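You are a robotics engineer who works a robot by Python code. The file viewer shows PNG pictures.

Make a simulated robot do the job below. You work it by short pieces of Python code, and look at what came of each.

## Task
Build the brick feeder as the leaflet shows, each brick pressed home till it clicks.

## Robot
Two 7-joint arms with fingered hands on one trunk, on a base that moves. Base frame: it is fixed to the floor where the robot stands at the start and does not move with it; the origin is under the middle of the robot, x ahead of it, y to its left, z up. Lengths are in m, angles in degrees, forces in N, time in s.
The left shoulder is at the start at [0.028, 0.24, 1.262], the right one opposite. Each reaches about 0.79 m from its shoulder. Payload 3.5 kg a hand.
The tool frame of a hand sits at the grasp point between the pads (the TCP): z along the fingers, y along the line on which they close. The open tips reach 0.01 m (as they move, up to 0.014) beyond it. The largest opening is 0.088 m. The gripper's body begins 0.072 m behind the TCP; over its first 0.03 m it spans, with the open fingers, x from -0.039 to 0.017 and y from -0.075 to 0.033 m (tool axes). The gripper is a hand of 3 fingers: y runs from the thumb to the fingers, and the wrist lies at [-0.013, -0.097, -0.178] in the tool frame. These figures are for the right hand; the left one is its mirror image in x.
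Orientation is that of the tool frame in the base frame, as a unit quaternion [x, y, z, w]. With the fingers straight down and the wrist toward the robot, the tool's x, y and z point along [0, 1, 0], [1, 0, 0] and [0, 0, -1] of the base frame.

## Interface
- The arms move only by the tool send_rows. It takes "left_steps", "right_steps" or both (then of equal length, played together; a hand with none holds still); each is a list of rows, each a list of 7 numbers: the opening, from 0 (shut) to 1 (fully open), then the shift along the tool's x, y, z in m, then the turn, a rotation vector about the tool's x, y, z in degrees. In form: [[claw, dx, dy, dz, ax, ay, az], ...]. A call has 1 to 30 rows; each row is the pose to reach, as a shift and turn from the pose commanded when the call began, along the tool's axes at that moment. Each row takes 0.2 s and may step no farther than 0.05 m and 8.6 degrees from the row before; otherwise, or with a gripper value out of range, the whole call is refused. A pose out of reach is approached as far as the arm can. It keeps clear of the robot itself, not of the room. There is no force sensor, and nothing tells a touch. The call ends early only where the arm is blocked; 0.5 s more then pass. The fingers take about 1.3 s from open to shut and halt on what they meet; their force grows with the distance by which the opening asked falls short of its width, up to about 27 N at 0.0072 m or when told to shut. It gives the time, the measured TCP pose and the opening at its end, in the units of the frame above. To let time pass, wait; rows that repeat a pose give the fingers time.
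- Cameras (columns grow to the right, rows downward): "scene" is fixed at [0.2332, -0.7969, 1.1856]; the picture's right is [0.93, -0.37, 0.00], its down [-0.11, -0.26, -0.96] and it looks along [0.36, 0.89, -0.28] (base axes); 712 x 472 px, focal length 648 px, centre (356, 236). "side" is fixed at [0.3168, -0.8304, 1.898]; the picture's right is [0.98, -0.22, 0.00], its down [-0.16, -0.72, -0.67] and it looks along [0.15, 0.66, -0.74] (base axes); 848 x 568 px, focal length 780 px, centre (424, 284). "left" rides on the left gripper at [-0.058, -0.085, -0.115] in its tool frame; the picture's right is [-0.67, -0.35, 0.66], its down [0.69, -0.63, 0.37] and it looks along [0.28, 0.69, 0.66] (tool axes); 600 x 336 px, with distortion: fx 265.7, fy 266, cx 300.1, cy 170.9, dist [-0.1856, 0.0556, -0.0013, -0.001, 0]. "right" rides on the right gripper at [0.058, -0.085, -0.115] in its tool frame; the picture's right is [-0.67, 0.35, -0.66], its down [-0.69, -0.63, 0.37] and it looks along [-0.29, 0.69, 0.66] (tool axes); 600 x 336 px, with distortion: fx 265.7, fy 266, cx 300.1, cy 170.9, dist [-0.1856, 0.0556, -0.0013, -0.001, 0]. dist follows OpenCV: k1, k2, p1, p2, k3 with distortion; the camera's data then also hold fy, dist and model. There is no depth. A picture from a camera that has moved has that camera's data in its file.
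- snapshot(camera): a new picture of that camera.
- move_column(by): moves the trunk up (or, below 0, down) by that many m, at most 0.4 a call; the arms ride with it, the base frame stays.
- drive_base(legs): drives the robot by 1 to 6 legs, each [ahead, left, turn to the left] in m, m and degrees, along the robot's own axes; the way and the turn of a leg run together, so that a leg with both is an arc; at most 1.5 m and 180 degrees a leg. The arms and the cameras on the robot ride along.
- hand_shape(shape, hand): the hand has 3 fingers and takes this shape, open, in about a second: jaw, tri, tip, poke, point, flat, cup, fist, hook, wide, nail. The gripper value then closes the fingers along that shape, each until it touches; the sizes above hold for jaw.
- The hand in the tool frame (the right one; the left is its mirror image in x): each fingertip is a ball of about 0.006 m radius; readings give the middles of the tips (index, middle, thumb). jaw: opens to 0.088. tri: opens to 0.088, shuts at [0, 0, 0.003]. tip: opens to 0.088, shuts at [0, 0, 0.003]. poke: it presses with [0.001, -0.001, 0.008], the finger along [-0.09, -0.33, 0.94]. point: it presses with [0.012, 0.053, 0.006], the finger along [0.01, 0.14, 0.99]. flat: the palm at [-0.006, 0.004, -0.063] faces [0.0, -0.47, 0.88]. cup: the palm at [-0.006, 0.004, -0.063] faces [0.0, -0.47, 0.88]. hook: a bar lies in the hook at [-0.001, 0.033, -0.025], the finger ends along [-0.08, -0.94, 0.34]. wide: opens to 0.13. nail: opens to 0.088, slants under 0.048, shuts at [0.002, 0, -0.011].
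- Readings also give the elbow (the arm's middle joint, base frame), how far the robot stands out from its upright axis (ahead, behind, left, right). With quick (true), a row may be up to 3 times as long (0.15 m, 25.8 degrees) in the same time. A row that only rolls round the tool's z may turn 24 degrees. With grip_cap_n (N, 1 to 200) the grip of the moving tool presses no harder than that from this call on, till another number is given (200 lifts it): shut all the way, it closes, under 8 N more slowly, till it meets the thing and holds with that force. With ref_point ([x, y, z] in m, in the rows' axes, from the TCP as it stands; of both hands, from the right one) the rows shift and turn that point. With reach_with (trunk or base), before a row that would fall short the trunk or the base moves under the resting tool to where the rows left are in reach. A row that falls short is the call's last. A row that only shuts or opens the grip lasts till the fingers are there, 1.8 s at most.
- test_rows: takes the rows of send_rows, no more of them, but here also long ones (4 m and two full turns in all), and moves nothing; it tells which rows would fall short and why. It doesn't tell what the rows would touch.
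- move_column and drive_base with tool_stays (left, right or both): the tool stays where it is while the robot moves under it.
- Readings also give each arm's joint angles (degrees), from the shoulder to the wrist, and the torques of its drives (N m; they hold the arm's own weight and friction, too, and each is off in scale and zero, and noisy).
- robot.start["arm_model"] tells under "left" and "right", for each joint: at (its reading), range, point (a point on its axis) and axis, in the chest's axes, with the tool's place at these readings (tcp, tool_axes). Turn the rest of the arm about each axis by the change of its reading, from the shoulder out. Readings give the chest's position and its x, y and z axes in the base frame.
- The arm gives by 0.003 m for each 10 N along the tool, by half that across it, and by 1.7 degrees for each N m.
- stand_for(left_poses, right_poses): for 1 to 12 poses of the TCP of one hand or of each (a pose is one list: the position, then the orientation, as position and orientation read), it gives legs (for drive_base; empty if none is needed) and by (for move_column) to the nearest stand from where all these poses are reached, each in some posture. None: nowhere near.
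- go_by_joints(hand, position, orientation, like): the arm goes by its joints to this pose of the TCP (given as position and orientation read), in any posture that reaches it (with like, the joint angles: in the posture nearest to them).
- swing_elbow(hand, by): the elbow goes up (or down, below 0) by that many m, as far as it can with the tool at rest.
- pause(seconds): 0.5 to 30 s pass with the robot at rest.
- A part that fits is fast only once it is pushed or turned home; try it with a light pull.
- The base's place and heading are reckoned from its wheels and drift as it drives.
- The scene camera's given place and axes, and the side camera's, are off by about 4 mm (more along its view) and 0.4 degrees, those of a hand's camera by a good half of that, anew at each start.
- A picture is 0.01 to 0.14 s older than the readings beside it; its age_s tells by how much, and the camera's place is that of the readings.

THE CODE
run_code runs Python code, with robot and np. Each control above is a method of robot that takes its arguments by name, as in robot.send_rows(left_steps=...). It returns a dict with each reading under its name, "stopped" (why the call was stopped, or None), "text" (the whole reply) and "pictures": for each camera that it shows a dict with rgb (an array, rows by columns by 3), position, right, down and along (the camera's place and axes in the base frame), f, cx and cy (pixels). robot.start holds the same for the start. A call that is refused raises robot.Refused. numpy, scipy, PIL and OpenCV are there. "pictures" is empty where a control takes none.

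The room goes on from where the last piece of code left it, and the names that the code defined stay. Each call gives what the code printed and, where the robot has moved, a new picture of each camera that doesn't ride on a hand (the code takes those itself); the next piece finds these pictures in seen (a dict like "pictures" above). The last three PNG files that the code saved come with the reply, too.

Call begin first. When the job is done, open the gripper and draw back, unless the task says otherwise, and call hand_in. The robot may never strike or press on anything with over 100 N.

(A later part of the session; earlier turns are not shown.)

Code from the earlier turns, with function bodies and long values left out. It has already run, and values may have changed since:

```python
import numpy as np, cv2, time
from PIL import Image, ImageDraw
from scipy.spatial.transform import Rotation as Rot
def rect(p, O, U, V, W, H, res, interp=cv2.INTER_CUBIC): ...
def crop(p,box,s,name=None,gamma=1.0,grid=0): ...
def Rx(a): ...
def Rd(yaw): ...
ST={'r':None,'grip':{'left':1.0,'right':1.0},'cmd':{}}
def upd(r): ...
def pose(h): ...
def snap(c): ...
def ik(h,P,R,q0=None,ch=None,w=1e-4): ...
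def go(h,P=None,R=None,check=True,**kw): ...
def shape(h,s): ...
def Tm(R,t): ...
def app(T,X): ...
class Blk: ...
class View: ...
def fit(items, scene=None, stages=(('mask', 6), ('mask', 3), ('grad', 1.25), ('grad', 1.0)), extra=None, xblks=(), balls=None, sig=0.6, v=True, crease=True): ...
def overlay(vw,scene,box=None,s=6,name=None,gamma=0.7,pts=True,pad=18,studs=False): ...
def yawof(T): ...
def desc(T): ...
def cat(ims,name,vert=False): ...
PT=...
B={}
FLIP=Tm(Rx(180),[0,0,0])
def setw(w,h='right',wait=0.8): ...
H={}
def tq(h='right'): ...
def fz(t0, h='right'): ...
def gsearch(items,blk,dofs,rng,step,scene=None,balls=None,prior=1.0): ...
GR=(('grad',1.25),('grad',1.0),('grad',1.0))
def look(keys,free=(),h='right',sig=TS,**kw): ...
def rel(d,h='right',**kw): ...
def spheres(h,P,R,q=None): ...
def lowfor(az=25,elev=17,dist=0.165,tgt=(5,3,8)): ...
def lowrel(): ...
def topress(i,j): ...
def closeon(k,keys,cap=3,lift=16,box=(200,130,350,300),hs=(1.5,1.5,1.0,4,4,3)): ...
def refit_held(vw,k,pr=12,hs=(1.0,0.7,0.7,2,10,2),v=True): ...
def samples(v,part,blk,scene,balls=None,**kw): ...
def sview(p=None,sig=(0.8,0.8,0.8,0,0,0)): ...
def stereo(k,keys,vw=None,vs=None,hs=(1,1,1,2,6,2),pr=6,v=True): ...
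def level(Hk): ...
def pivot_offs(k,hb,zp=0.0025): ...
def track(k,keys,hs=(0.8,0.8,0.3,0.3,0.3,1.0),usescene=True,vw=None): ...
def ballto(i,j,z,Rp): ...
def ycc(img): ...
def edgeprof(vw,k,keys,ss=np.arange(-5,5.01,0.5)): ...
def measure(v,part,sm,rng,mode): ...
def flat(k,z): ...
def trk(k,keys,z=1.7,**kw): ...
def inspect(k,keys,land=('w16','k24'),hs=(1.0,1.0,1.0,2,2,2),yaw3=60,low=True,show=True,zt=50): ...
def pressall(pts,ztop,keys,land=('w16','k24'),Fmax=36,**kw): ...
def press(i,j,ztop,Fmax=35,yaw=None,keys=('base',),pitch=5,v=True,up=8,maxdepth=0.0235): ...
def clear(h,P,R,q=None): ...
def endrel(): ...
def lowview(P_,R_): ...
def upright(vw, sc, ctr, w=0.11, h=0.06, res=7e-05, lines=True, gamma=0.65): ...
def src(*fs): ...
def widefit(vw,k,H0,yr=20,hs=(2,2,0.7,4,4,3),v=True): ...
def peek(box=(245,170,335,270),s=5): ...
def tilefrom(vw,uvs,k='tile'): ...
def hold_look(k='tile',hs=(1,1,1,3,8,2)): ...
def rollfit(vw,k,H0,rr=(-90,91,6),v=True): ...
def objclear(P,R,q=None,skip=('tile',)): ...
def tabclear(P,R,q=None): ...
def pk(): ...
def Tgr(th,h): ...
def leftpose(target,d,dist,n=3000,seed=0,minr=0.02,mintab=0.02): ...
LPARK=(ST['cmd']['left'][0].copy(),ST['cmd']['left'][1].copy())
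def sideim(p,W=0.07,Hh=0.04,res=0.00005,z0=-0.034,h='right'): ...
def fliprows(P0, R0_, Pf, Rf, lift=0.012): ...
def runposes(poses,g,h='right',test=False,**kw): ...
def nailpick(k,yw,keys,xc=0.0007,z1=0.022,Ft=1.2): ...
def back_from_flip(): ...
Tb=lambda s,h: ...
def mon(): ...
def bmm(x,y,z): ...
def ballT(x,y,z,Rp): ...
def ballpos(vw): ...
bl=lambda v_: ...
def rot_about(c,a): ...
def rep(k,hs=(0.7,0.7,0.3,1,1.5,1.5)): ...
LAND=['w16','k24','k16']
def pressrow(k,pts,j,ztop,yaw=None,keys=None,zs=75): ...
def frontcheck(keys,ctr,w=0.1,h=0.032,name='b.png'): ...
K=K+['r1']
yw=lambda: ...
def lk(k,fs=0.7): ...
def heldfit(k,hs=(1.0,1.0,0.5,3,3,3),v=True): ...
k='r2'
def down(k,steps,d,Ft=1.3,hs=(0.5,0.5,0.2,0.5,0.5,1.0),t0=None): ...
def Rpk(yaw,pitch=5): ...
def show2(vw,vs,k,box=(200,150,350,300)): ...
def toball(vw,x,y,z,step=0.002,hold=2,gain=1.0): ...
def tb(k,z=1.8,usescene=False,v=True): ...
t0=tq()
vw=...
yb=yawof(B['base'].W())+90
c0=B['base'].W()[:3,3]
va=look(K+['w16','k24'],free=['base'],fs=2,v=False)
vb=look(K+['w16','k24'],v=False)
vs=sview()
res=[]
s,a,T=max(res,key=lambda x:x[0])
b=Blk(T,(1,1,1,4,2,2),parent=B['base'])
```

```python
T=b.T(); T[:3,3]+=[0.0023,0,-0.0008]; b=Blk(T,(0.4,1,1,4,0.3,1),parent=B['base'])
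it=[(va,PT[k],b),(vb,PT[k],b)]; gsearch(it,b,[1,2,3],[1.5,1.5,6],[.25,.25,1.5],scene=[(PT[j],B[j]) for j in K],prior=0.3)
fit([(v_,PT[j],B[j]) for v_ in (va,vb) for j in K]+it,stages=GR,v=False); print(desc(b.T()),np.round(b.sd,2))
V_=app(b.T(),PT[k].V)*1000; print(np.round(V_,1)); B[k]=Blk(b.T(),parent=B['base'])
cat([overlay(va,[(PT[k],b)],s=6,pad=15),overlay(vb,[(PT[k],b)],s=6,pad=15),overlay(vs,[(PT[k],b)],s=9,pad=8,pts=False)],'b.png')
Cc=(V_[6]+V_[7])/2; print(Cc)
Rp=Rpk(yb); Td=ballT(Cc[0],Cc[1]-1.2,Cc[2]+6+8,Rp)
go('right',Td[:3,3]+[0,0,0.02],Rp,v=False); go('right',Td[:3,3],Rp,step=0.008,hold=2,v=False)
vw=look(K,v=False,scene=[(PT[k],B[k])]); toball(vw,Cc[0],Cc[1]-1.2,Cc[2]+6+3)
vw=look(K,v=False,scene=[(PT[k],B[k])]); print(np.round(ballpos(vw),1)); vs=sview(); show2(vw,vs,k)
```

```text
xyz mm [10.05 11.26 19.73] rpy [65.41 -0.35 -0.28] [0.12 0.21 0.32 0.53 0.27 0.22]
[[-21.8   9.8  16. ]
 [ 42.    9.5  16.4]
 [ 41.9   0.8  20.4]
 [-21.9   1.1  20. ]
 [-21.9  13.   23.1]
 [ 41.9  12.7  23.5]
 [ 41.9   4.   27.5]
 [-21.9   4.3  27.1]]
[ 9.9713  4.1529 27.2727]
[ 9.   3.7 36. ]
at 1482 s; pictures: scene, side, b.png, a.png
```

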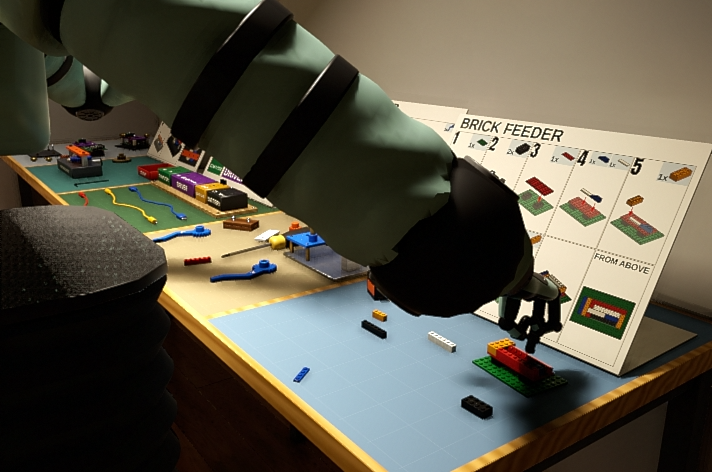

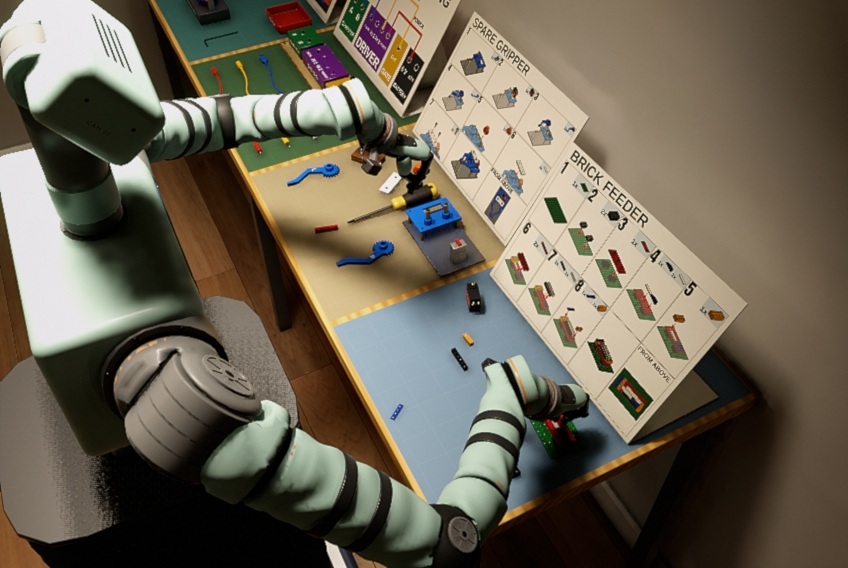

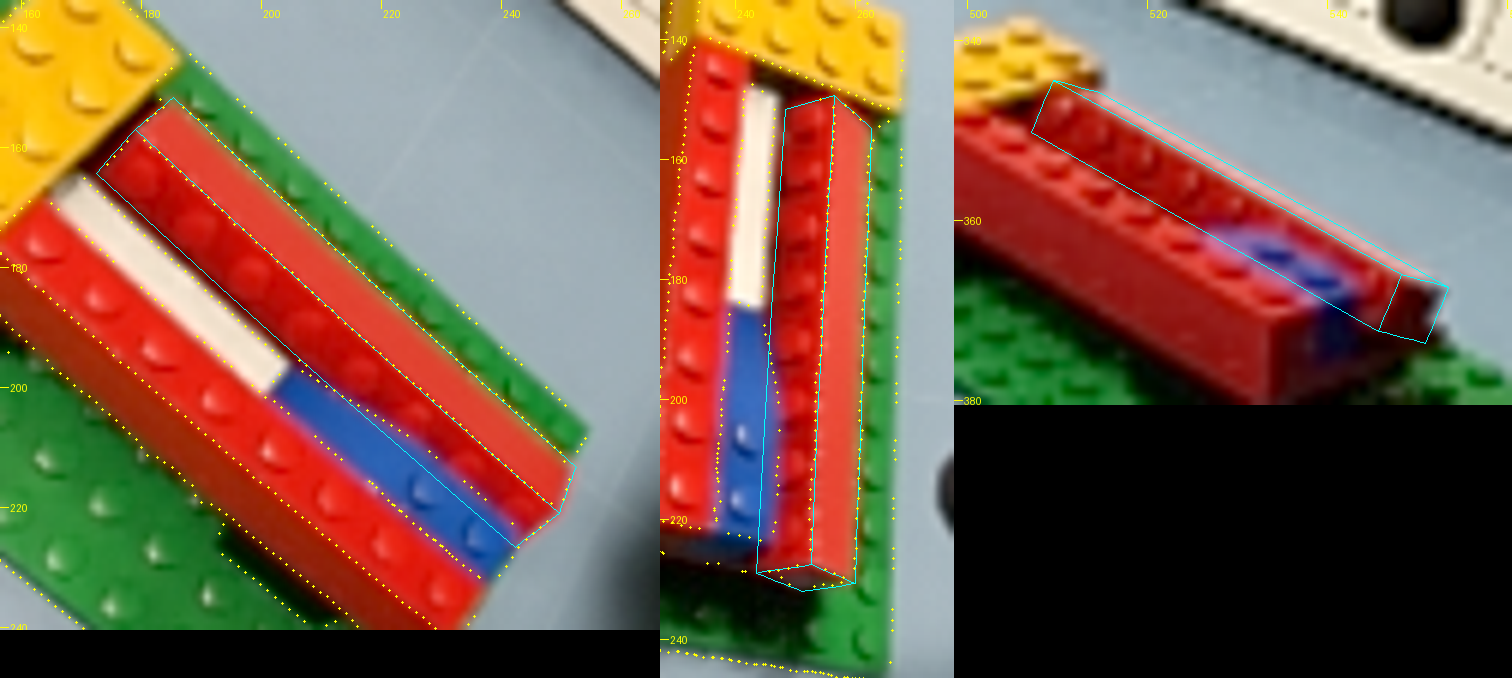

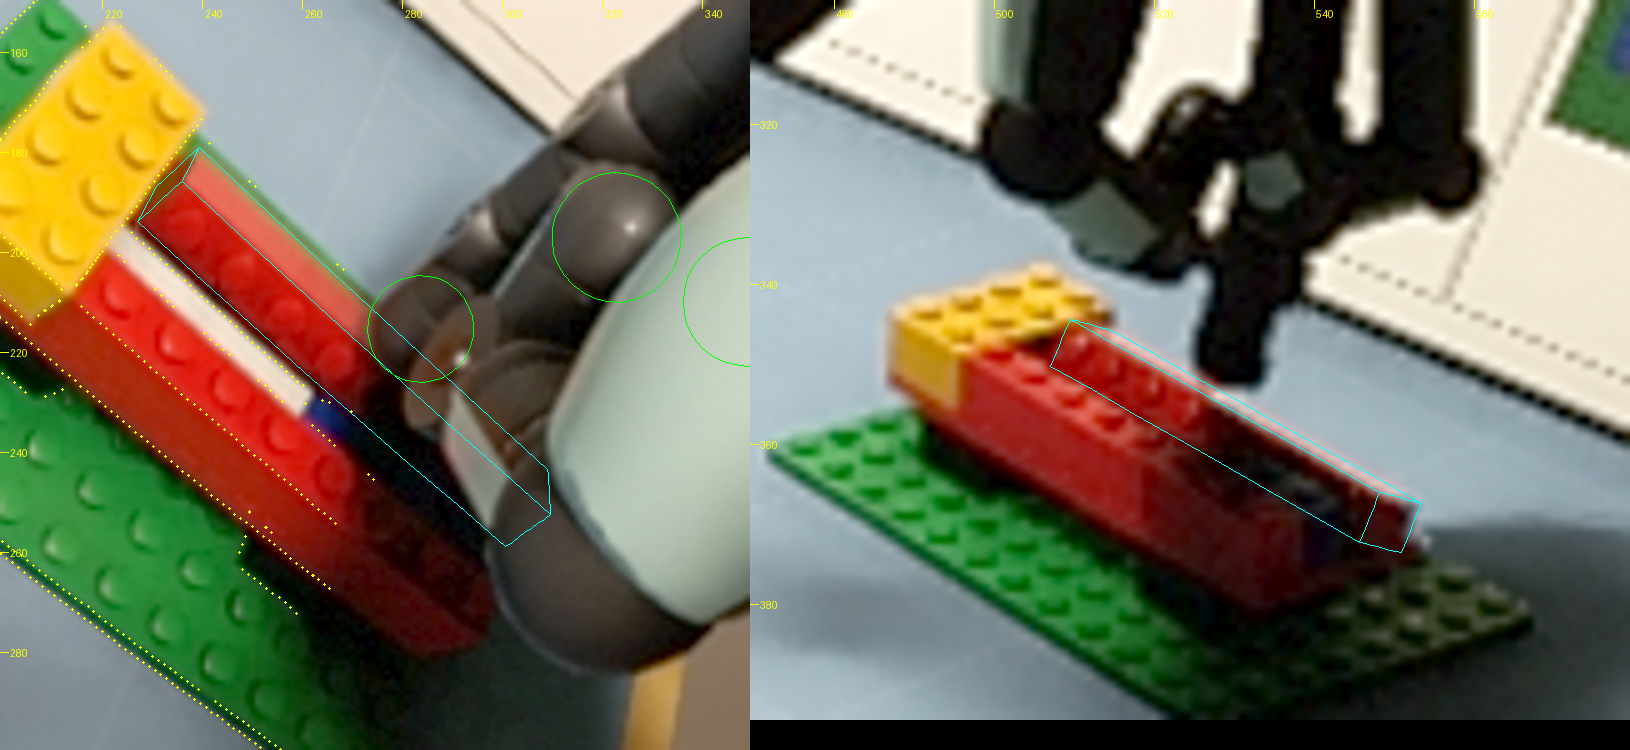

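```python
def rolltrk(vw,k,da=(-16,5)):
    T0=B[k].T(); a0=np.degrees(np.arctan2(T0[2,1],T0[2,2])); res=[]
    for a in np.arange(a0+da[0],a0+da[1],3.0):
        Ra=Rx(a); piv=np.array([T0[0,3],0.0096,0.0177]); dR=Rx(a-a0)
        T=Tm(dR@T0[:3,:3],piv+dR@(T0[:3,3]-piv))
        b=Blk(T,(0.3,1,0.4,3,0.2,0.7),parent=B['base']); it=[(vw,PT[k],b)]
        s=gsearch(it,b,[1,2],[1.5,0.5],[.25,.25],scene=[(PT[j],B[j]) for j in K],prior=0.5)
        if s is not None: res.append((s,a,b.T()))
    s,a,T=max(res,key=lambda x:x[0]); b=Blk(T,(0.3,0.7,0.3,3,0.2,0.7),parent=B['base'])
    sg=vw.tool.sig.copy(); vw.tool.sig[:]=0; fit([(vw,PT[k],b)],stages=GR,v=False,scene=[(PT[j],B[j]) for j in K]); vw.tool.sig[:]=sg
    B[k]=Blk(b.T(),parent=B['base']); return desc(b.T())
Rb=B['base'].W()[:3,:3]
toball(vw,10,1.3,34.6); vw=look(K,v=False,scene=[(PT[k],B[k])]); print(np.round(ballpos(vw),1))
t0=tq()
for n in range(8):
    rel([0,0,-0.4],hold=2); F=fz(t0)
    if F>0.8: break
vw=look(K,v=False,scene=[(PT[k],B[k])]); print(n,round(F,1),np.round(ballpos(vw),1),rolltrk(vw,k,(-6,7)))
for n in range(3):
    rel(Rb@np.array([0,0.8,0.2+np.clip((F-1.1)/2.5,-0.4,0.6)]),step=0.0005,hold=2); F=fz(t0)
    vw=look(K,v=False,scene=[(PT[k],B[k])]); print(round(F,1),np.round(ballpos(vw),1),np.round(vw.tool.x[:3],1),rolltrk(vw,k))
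vs=sview(); show2(vw,vs,k)
```

```text
[10.1  1.6 34.9]
3 2.3 [10.   2.  34.2] xyz mm [10.21 11.32 19.44] rpy [62.9  -0.35 -0.29]
2.6 [ 9.3  0.7 34.4] [-1.5 -1.2  0.2] xyz mm [10.27 11.54 19.2 ] rpy [61.38 -0.35 -0.27]
0.3 [ 9.1  1.8 34.9] [-0.8 -0.8 -0.8] xyz mm [10.33 11.82 18.79] rpy [63.07 -0.34 -0.17]
0.6 [ 9.9  2.3 34.2] [-2.7 -1.  -0.6] xyz mm [10.38 11.78 18.78] rpy [62.84 -0.34 -0.12]
at 1489 s; pictures: scene, side, a.png
```

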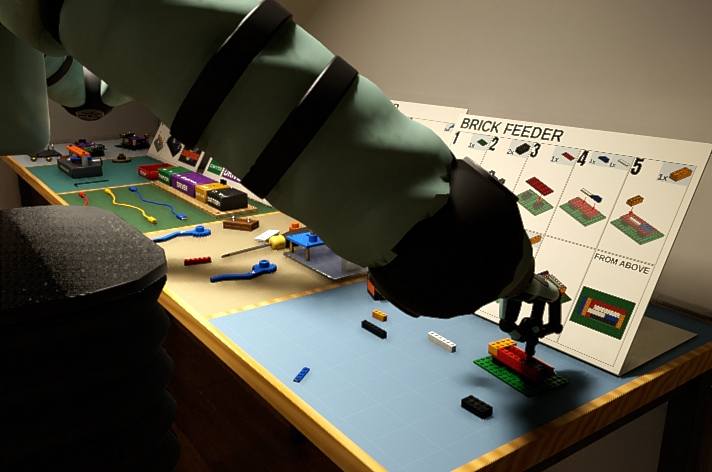

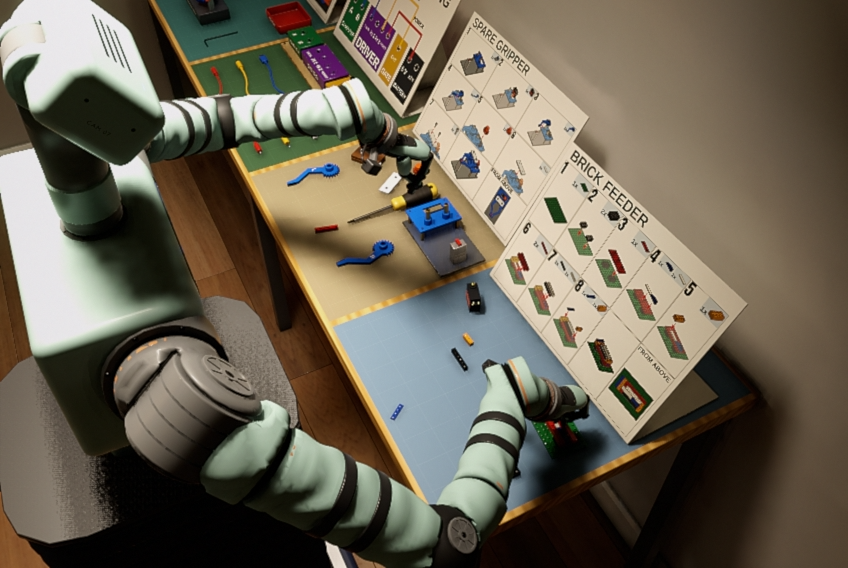

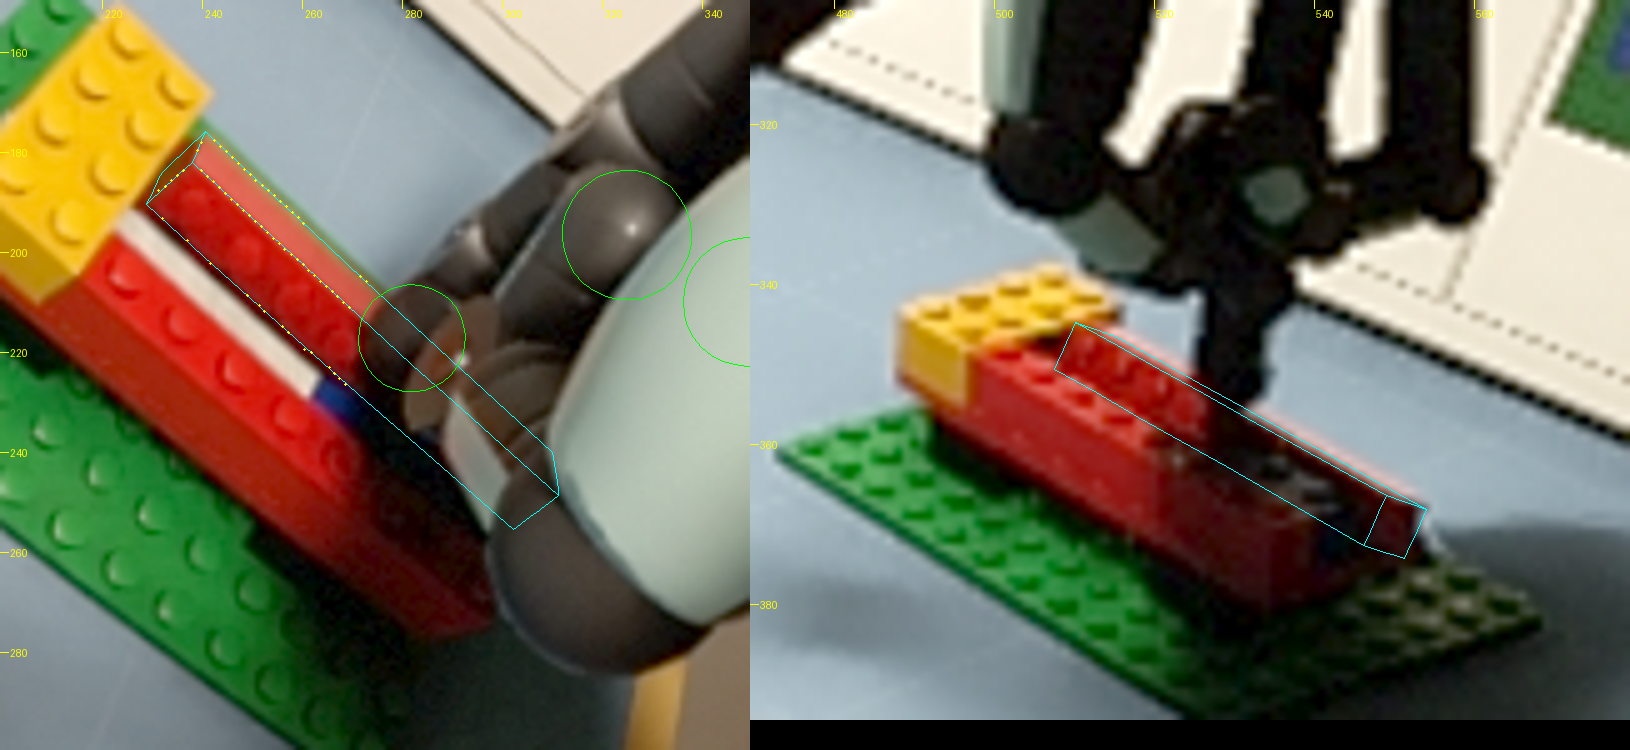

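```python
def basefit(sc=None,fs=2):
    vw=look(K+LAND,free=['base'],fs=fs,v=False,scene=sc or [(PT[k],B[k])]); return vw
def xtrk(vw,k,rng=3):
    b=Blk(B[k].T(),(2,0.3,0.2,1,0.2,0.5),parent=B['base']); it=[(vw,PT[k],b)]; sc=[(PT[j],B[j]) for j in K]
    gsearch(it,b,[0],[rng],[.2],scene=sc,prior=0.1)
    sg=vw.tool.sig.copy(); vw.tool.sig[:]=0; fit(it,stages=GR,v=False,scene=sc); vw.tool.sig[:]=sg
    B[k]=Blk(b.T(),parent=B['base']); return desc(b.T())
B[k]=Blk(b.T(),parent=B['base'])
vw=basefit(); print(desc(B['base'].W()),np.round(ballpos(vw),1),round(fz(t0),1)); F=fz(t0)
for n in range(4):
    rel(Rb@np.array([1.3,0,np.clip((F-1.0)/3,-0.3,0.5)]),step=0.0006,hold=2); F=fz(t0)
    vw=basefit(); print(round(F,1),np.round(ballpos(vw),1),np.round(B['base'].W()[:2,3]*1000,1),xtrk(vw,k))
vs=sview(); show2(vw,vs,k)
```

```text
xyz mm [ 684.77 -205.35  799.32] rpy [  0.     0.   -79.82] [ 9.9  2.3 34.3] 0.6
1.9 [11.6  2.  34.2] [ 684.9 -205.6] xyz mm [10.33 11.34 19.77] rpy [65.   -0.35 -0.33]
0.1 [11.6  1.7 34.5] [ 684.9 -205.6] xyz mm [10.3  11.33 19.77] rpy [64.94 -0.35 -0.32]
0.7 [12.9  2.3 34.4] [ 684.8 -205.6] xyz mm [10.34 11.46 19.83] rpy [64.22 -0.35 -0.39]
0.6 [14.4  2.1 34.3] [ 684.8 -205.7] xyz mm [10.42 11.38 19.81] rpy [64.22 -0.36 -0.28]
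at 1494 s; pictures: scene, side, a.png
```

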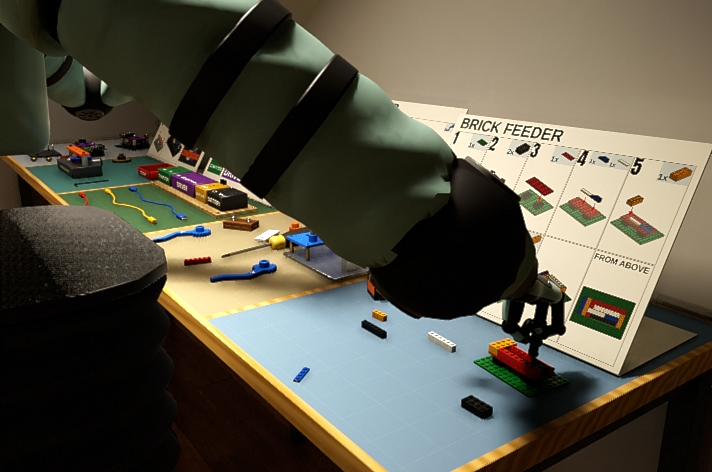

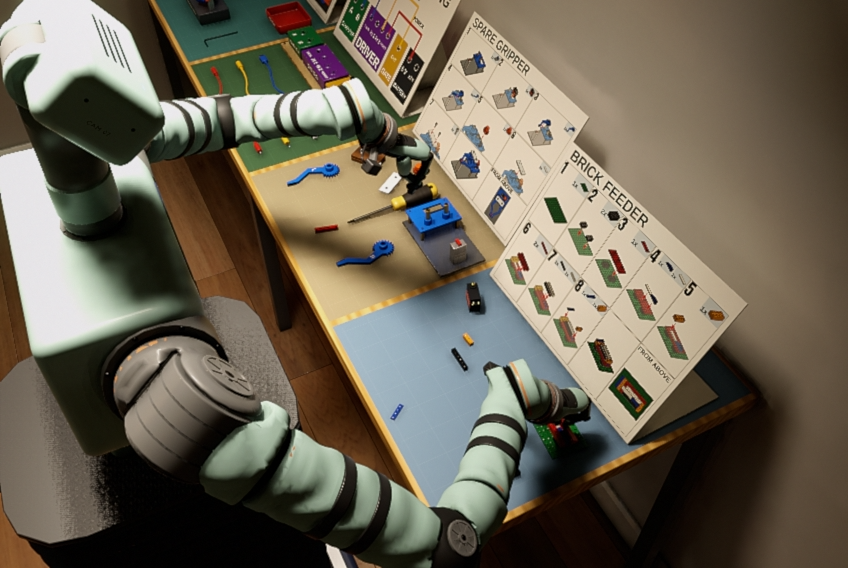

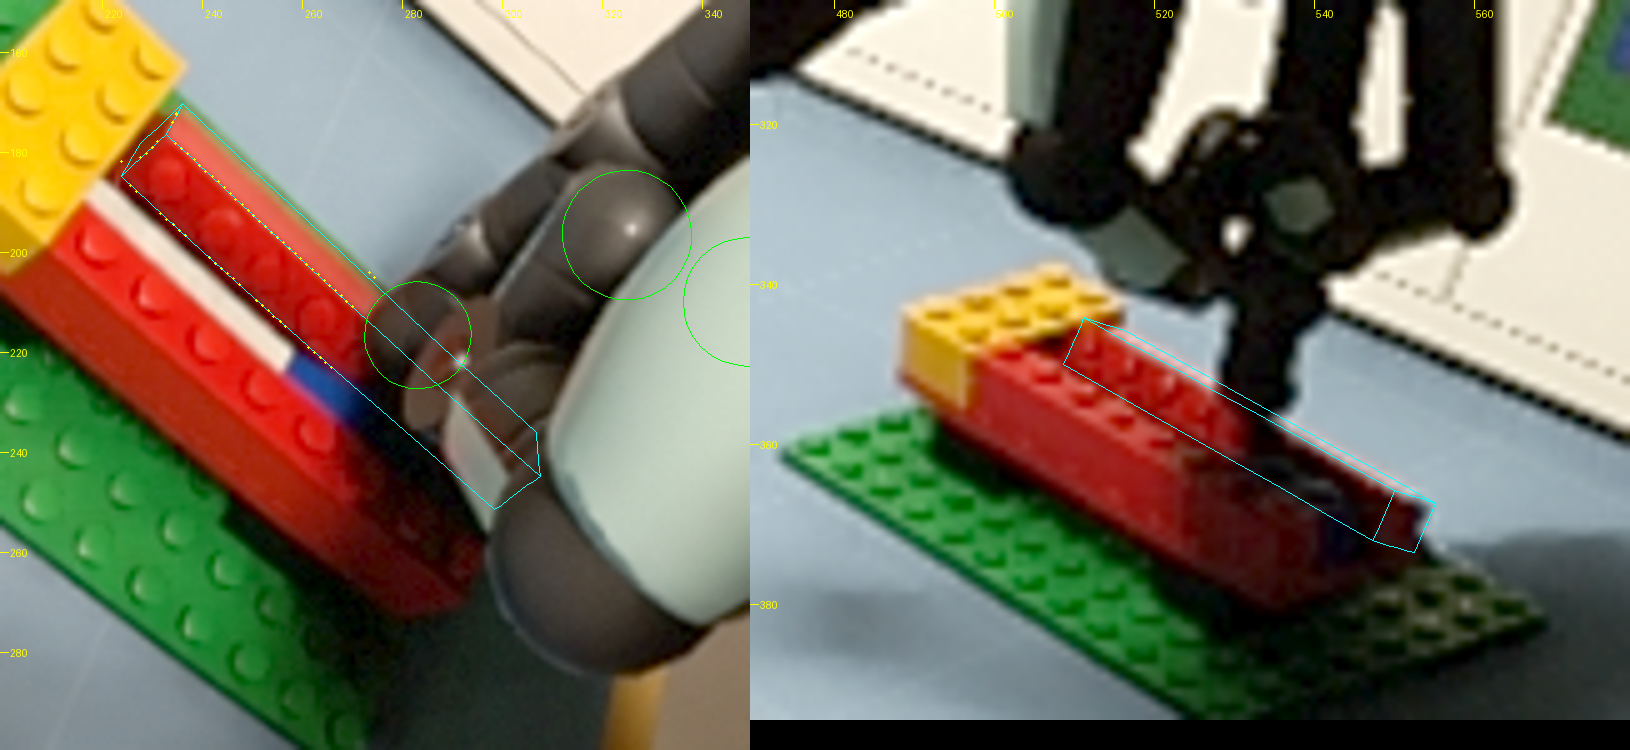

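```python
rel([0,0,3],step=0.001,hold=1); rel([0,0,30],step=0.01,hold=1)
B[k]=Blk(b.T(),parent=B['base'])
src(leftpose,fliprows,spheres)
for j in H: print(j,desc(H[j]@FLIP))
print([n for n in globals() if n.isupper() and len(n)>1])
print(robot.start['text'][:1500])
```

```text
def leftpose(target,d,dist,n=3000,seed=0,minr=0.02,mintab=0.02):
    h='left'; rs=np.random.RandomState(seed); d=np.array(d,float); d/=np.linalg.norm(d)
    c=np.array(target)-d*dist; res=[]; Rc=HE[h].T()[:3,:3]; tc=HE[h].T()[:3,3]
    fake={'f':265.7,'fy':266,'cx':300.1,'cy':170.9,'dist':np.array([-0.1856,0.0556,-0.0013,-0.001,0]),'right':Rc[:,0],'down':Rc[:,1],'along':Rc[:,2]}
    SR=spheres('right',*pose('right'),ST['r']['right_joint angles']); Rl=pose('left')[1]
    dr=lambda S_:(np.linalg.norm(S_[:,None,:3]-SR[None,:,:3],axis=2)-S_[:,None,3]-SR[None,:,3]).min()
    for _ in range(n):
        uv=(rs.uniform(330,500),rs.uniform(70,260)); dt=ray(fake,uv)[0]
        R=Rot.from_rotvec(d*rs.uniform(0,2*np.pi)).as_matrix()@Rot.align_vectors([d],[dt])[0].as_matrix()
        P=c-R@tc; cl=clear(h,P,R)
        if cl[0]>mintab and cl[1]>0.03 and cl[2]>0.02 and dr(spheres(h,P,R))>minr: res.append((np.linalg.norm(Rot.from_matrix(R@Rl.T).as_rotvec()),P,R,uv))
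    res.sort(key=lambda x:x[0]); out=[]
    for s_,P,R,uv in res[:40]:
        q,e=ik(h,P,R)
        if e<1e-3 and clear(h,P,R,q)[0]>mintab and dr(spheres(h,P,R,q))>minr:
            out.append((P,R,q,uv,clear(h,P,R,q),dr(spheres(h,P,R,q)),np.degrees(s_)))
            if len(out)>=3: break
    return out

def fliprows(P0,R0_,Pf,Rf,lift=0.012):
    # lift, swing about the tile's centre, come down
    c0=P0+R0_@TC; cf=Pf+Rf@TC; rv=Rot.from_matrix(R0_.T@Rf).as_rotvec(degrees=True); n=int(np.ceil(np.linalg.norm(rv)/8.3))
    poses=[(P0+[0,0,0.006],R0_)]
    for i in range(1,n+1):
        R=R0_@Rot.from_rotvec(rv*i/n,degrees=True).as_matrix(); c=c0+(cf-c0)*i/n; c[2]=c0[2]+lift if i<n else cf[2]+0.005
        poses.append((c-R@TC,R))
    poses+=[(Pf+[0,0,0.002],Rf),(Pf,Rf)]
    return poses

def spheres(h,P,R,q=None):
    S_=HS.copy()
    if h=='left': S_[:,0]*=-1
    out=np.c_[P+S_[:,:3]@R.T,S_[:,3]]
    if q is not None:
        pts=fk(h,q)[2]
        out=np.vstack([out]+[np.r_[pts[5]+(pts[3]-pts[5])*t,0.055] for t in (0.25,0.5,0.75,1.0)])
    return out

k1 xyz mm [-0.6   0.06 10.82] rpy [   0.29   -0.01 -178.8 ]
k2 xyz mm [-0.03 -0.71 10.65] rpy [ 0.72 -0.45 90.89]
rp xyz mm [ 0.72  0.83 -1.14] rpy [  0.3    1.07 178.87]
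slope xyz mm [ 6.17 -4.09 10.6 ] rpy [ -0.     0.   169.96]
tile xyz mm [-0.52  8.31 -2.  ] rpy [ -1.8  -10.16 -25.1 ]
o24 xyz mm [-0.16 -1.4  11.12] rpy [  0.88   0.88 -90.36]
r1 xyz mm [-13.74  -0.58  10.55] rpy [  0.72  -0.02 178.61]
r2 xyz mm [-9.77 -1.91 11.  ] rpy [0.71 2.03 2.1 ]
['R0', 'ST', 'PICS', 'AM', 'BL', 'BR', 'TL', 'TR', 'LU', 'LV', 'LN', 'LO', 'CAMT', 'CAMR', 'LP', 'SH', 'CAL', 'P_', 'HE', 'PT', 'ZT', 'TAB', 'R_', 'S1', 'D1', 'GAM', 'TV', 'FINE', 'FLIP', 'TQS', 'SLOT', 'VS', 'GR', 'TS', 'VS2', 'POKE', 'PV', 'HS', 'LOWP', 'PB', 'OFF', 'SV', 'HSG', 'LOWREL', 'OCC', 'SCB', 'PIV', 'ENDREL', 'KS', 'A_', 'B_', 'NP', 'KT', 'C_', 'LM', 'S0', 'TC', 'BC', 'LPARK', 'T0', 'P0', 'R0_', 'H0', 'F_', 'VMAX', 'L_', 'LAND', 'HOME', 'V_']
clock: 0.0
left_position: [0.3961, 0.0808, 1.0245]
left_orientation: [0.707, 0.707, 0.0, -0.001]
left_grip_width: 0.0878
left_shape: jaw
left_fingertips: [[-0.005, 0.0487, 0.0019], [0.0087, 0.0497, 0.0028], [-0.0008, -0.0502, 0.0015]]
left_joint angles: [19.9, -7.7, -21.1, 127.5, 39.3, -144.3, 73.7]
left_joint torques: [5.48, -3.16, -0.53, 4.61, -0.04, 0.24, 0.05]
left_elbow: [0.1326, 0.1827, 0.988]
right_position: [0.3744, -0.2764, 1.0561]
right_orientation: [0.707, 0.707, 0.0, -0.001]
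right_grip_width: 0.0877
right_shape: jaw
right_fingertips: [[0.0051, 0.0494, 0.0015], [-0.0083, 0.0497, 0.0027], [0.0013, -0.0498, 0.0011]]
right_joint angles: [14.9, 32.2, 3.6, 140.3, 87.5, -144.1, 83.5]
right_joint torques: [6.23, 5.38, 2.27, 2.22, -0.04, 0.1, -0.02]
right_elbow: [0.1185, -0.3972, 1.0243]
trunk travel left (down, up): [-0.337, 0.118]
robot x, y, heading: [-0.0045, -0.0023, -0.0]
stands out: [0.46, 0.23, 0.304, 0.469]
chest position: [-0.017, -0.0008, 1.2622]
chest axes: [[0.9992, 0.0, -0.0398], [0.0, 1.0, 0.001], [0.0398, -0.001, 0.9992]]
at 1496 s; pictures: scene, side
```

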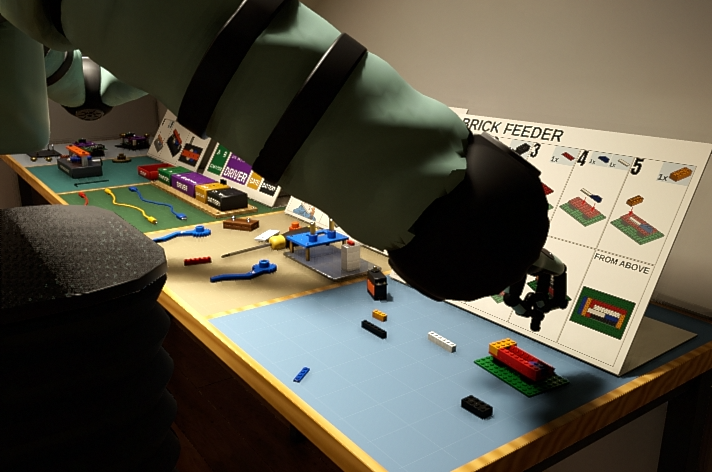

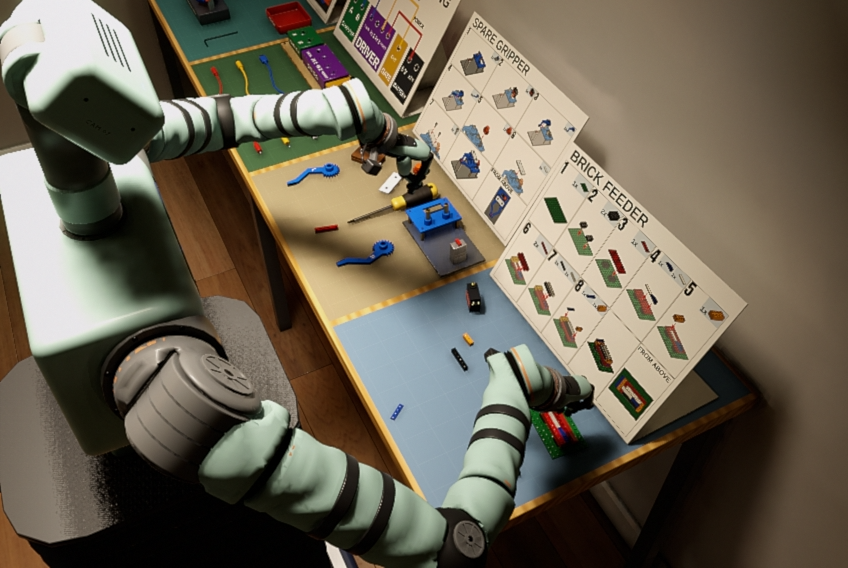

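```python
go('right',[0.53,-0.16,0.92],Rd(10),v=False); shape('right','nail'); upd(robot.pause(seconds=0.8)); setw(0.018)
tg=pose('right')[0]+[0,0,0.008]
out=leftpose(tg,-Rd(10)[:,0],0.115,minr=0.015)
for P_,R_,q_,uv_,c_,d_,s_ in out: print(np.round(P_,3),np.round(R_[:,2],2),np.round(uv_),np.round(c_,3),round(d_,3),round(s_))
print(pose('left'),LPARK)
```

```text
grip right 0.0185 [[0.0022, 0.0146, -0.0111], [-0.0078, -0.0018, -0.0399], [0.0021, -0.016, -0.0117]] None
0.0184 [[0.0017, 0.015, -0.0103], [-0.0078, -0.0018, -0.0399], [0.0021, -0.016, -0.0117]]
[ 0.594 -0.143  0.841] [-0.14 -0.83 -0.54] [496.  84.] [0.026 0.108 0.033] 0.063 69
[ 0.586 -0.145  0.836] [-0.2  -0.81 -0.56] [484.  71.] [0.021 0.11  0.03 ] 0.063 69
[ 0.604 -0.141  0.849] [-0.07 -0.81 -0.58] [498.  82.] [0.034 0.108 0.033] 0.062 70
(array([0.5136, 0.1397, 1.0488]), array([[-0.2553,  0.9669,  0.    ],
       [ 0.9669,  0.2553,  0.    ],
       [ 0.    ,  0.    , -1.    ]])) (array([0.5166, 0.15  , 1.0498]), array([[-0.2607,  0.9654,  0.    ],
       [ 0.9654,  0.2607,  0.    ],
       [ 0.    ,  0.    , -1.    ]]))
at 1503 s; pictures: scene, side
```

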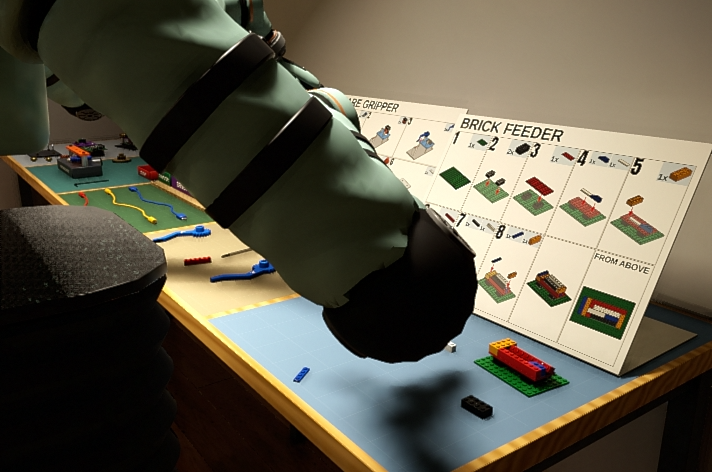

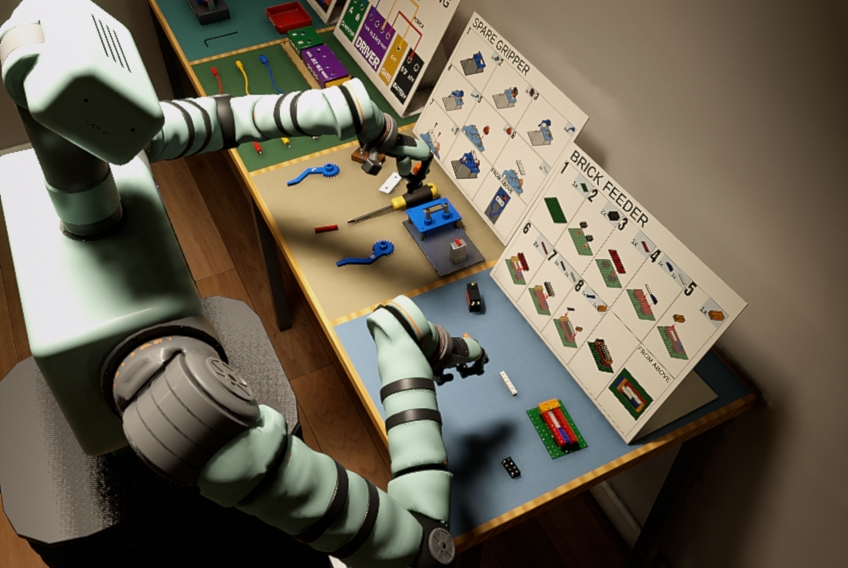

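```python
go('right',[0.52,-0.16,0.99],Rd(10),hold=1,v=False)
tg=pose('right')[0]+[0,0,0.008]
out=leftpose(tg,-Rd(10)[:,0],0.115,minr=0.015)
P_,R_,q_,uv_,c_,d_,s_=out[0]; print(np.round(P_,3),np.round(R_[:,2],2),np.round(uv_),np.round(c_,3),round(d_,3),round(s_))
SR=spheres('right',*pose('right'),ST['r']['right_joint angles'])
dr=lambda S_:(np.linalg.norm(S_[:,None,:3]-SR[None,:,:3],axis=2)-S_[:,None,3]-SR[None,:,3]).min()
Pl,Rl=pose('left'); mid=P_+np.array([-0.05,0.17,0.06])
def pathok(Pa,Ra,Pb,Rb_):
    rv=Rot.from_matrix(Ra.T@Rb_).as_rotvec(); o=[]
    for t in np.linspace(0,1,6):
        P=Pa+(Pb-Pa)*t; R=Ra@Rot.from_rotvec(rv*t).as_matrix(); q,e=ik('left',P,R); o.append(np.r_[clear('left',P,R,q)[:2],dr(spheres('left',P,R,q)),e])
    return np.round(np.array(o),3)
print(pathok(Pl,Rl,mid,R_)); print(pathok(mid,R_,P_,R_))
```

```text
[ 0.569 -0.142  0.901] [-0.22 -0.82 -0.53] [496.  70.] [0.086 0.153 0.081] 0.065 68
[[0.235 0.222 0.129 0.   ]
 [0.217 0.216 0.14  0.   ]
 [0.199 0.208 0.153 0.   ]
 [0.182 0.2   0.167 0.   ]
 [0.164 0.192 0.174 0.   ]
 [0.146 0.183 0.158 0.   ]]
[[0.146 0.183 0.158 0.   ]
 [0.134 0.177 0.131 0.   ]
 [0.122 0.171 0.104 0.   ]
 [0.11  0.165 0.084 0.   ]
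 [0.098 0.159 0.073 0.   ]
 [0.086 0.153 0.065 0.   ]]
at 1504 s; pictures: scene, side
```

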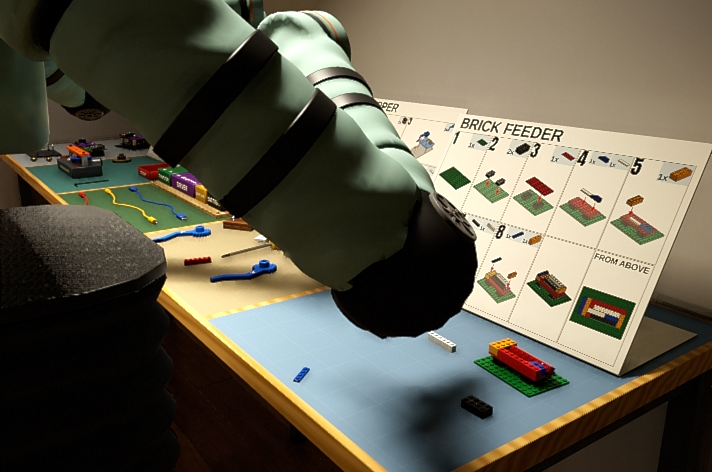

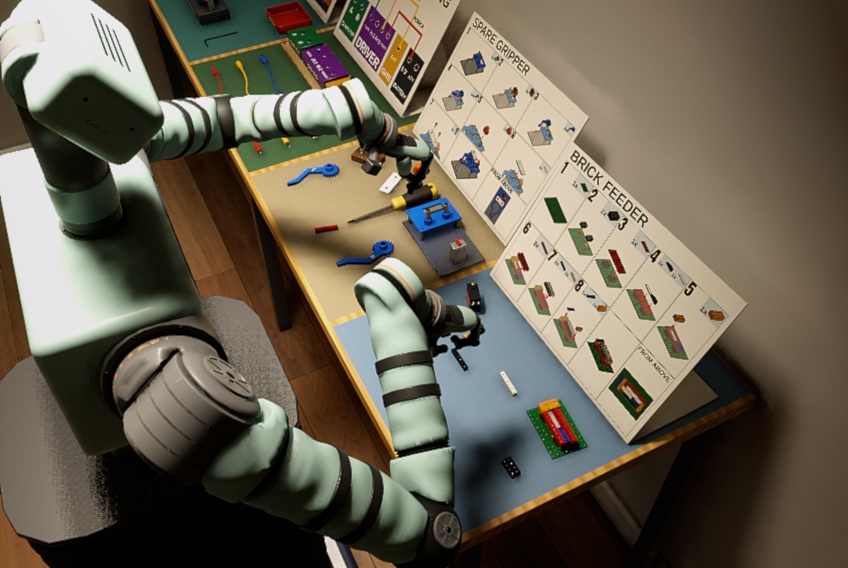

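```python
go('left',mid,R_,v=False); go('left',P_,R_,hold=2,step=0.02,v=False); print(ST['r']['left_elbow'])
def sideimg(label,w=0.08,h=0.05,res=0.0001,x0=0.002):
    vl=View(snap('left')); q=vl.pic(); Pr,Rr=pose('right')
    O=Pr+Rr@np.array([x0,-w/2,-0.036]); im=Image.fromarray((255*(rect(q,O,Rr[:,1],Rr[:,2],int(w/res),int(h/res),res)/255.)**0.55).astype(np.uint8)); d=ImageDraw.Draw(im)
    for yy in range(-40,41,5):
        X=(yy*1e-3+w/2)/res; d.line([(X,0),(X,8)],fill=(255,255,0)); d.line([(X,h/res-8),(X,h/res)],fill=(255,255,0)); d.text((X+2,8),str(yy),fill=(255,255,0))
    for zz in range(-35,15,5):
        Y=(zz*1e-3+0.036)/res; d.line([(0,Y),(8,Y)],fill=(255,255,0)); d.text((10,Y-5),str(zz),fill=(255,255,0))
        for yy in range(-35,40,5): X=(yy*1e-3+w/2)/res; d.ellipse([X-1,Y-1,X+1,Y+1],fill=(0,255,255))
    for t in ST['r']['right_fingertips']:
        X=(t[1]+w/2)/res; Y=(t[2]+0.036)/res; d.ellipse([X-60,Y-60,X+60,Y+60],outline=(0,255,0))
    d.text((300,30),label,fill=(255,0,0)); return im
i1=sideimg('nail 18'); setw(0.010); i2=sideimg('nail 10')
shape('right','tip'); upd(robot.pause(seconds=0.8)); setw(0.010); i3=sideimg('tip 10',x0=0)
shape('right','poke'); upd(robot.pause(seconds=1.2)); i4=sideimg('poke')
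cat([cat([i1,i2],'a.png'),cat([i3,i4],'a.png')] if False else [i1,i2],'a.png'); cat([i3,i4],'b.png')
```

```text
[0.2498, 0.1238, 1.0184]
grip right 0.011 [[0.003, 0.0107, -0.0112], [-0.0066, -0.0026, -0.0385], [0.0013, -0.0108, -0.0117]] None
0.0106 [[0.0008, 0.0114, -0.0101], [-0.0062, -0.0028, -0.0403], [0.0013, -0.0108, -0.0117]]
grip right 0.0096 [[0.0006, 0.0112, 0.0041], [-0.0067, -0.0034, -0.039], [-0.0006, -0.012, 0.0021]] None
0.0098 [[0.0007, 0.0116, 0.0029], [-0.0067, -0.0034, -0.039], [0.0006, -0.0112, 0.0034]]
at 1521 s; pictures: scene, side, a.png, b.png
```

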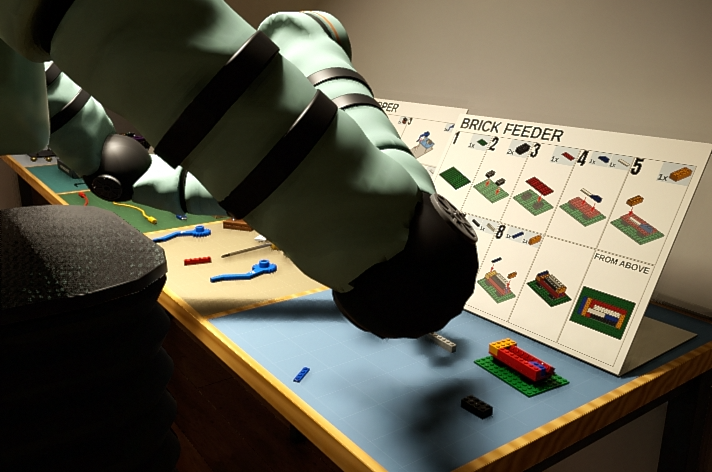

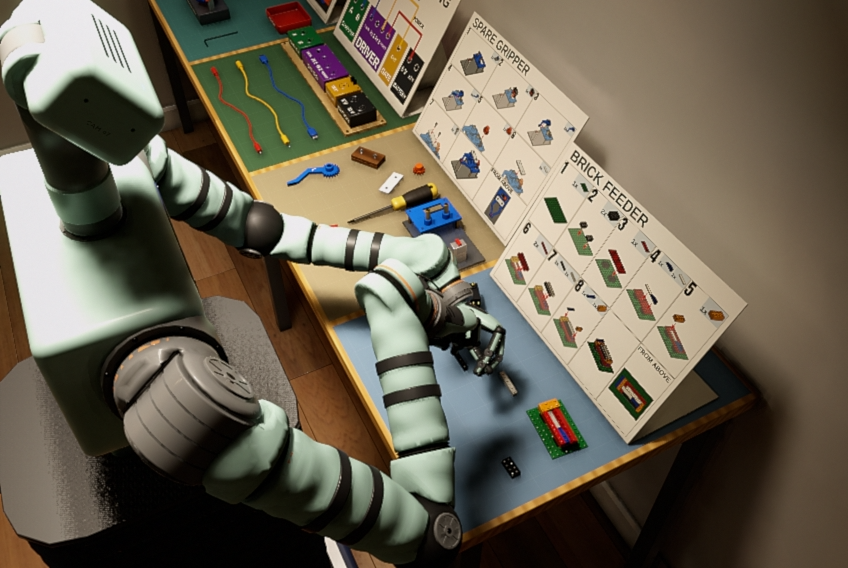

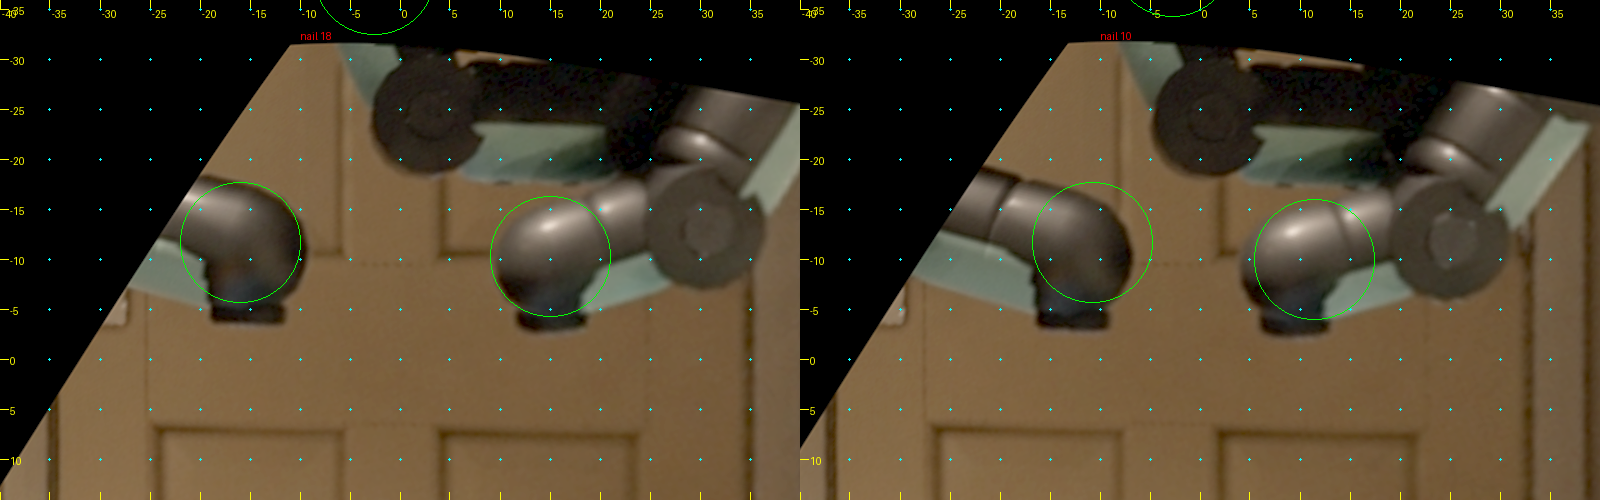

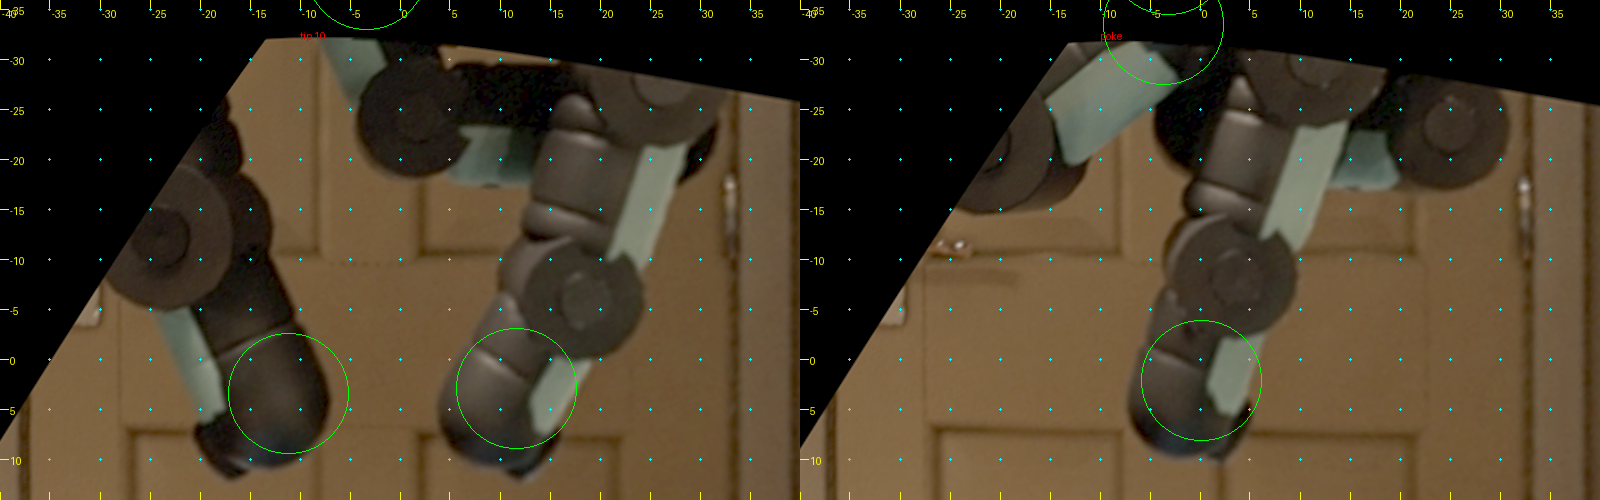

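```python
go('left',mid,R_,v=False); go('left',*LPARK,v=False); print(ST['r']['left_elbow'])
PB=np.array([0.002,0.0,0.0020])
Rp=Rpk(yb,24); Td=ballT(-2,3.6,27.3+6+10,Rp); q,e=ik('right',Td[:3,3]-[0,0,0.01],Rp); print(tabclear(Td[:3,3]-[0,0,0.01],Rp,q),e)
go('right',Td[:3,3]+[-0.03,0,0.06],Rp,v=False); print(ST['r']['right_elbow'],tabclear(Td[:3,3]-[0,0,0.01],Rp,ST['r']['right_joint angles']))
go('right',Td[:3,3]+[0,0,0.01],Rp,v=False); print(ST['r']['right_elbow'],tabclear(*pose('right'),ST['r']['right_joint angles']))
go('right',Td[:3,3],Rp,step=0.005,hold=2,v=False)
vw=basefit(); print(np.round(ballpos(vw),1),desc(B['base'].W())); vs=sview(); show2(vw,vs,k)
```

```text
[0.2142, 0.3295, 1.1712]
[0.066 0.081 0.106 0.082 0.135 0.168 0.204 0.252] 1.9855846049687903e-07
[0.4101, -0.5193, 1.0811] [0.066 0.081 0.106 0.082 0.187 0.2   0.223 0.261]
[0.4121, -0.4945, 1.069] [0.086 0.102 0.126 0.103 0.148 0.17  0.198 0.241]
[-1.1  1.5 43.3] xyz mm [ 685.13 -205.78  799.32] rpy [  0.     0.   -79.89]
at 1529 s; pictures: scene, side, a.png
```

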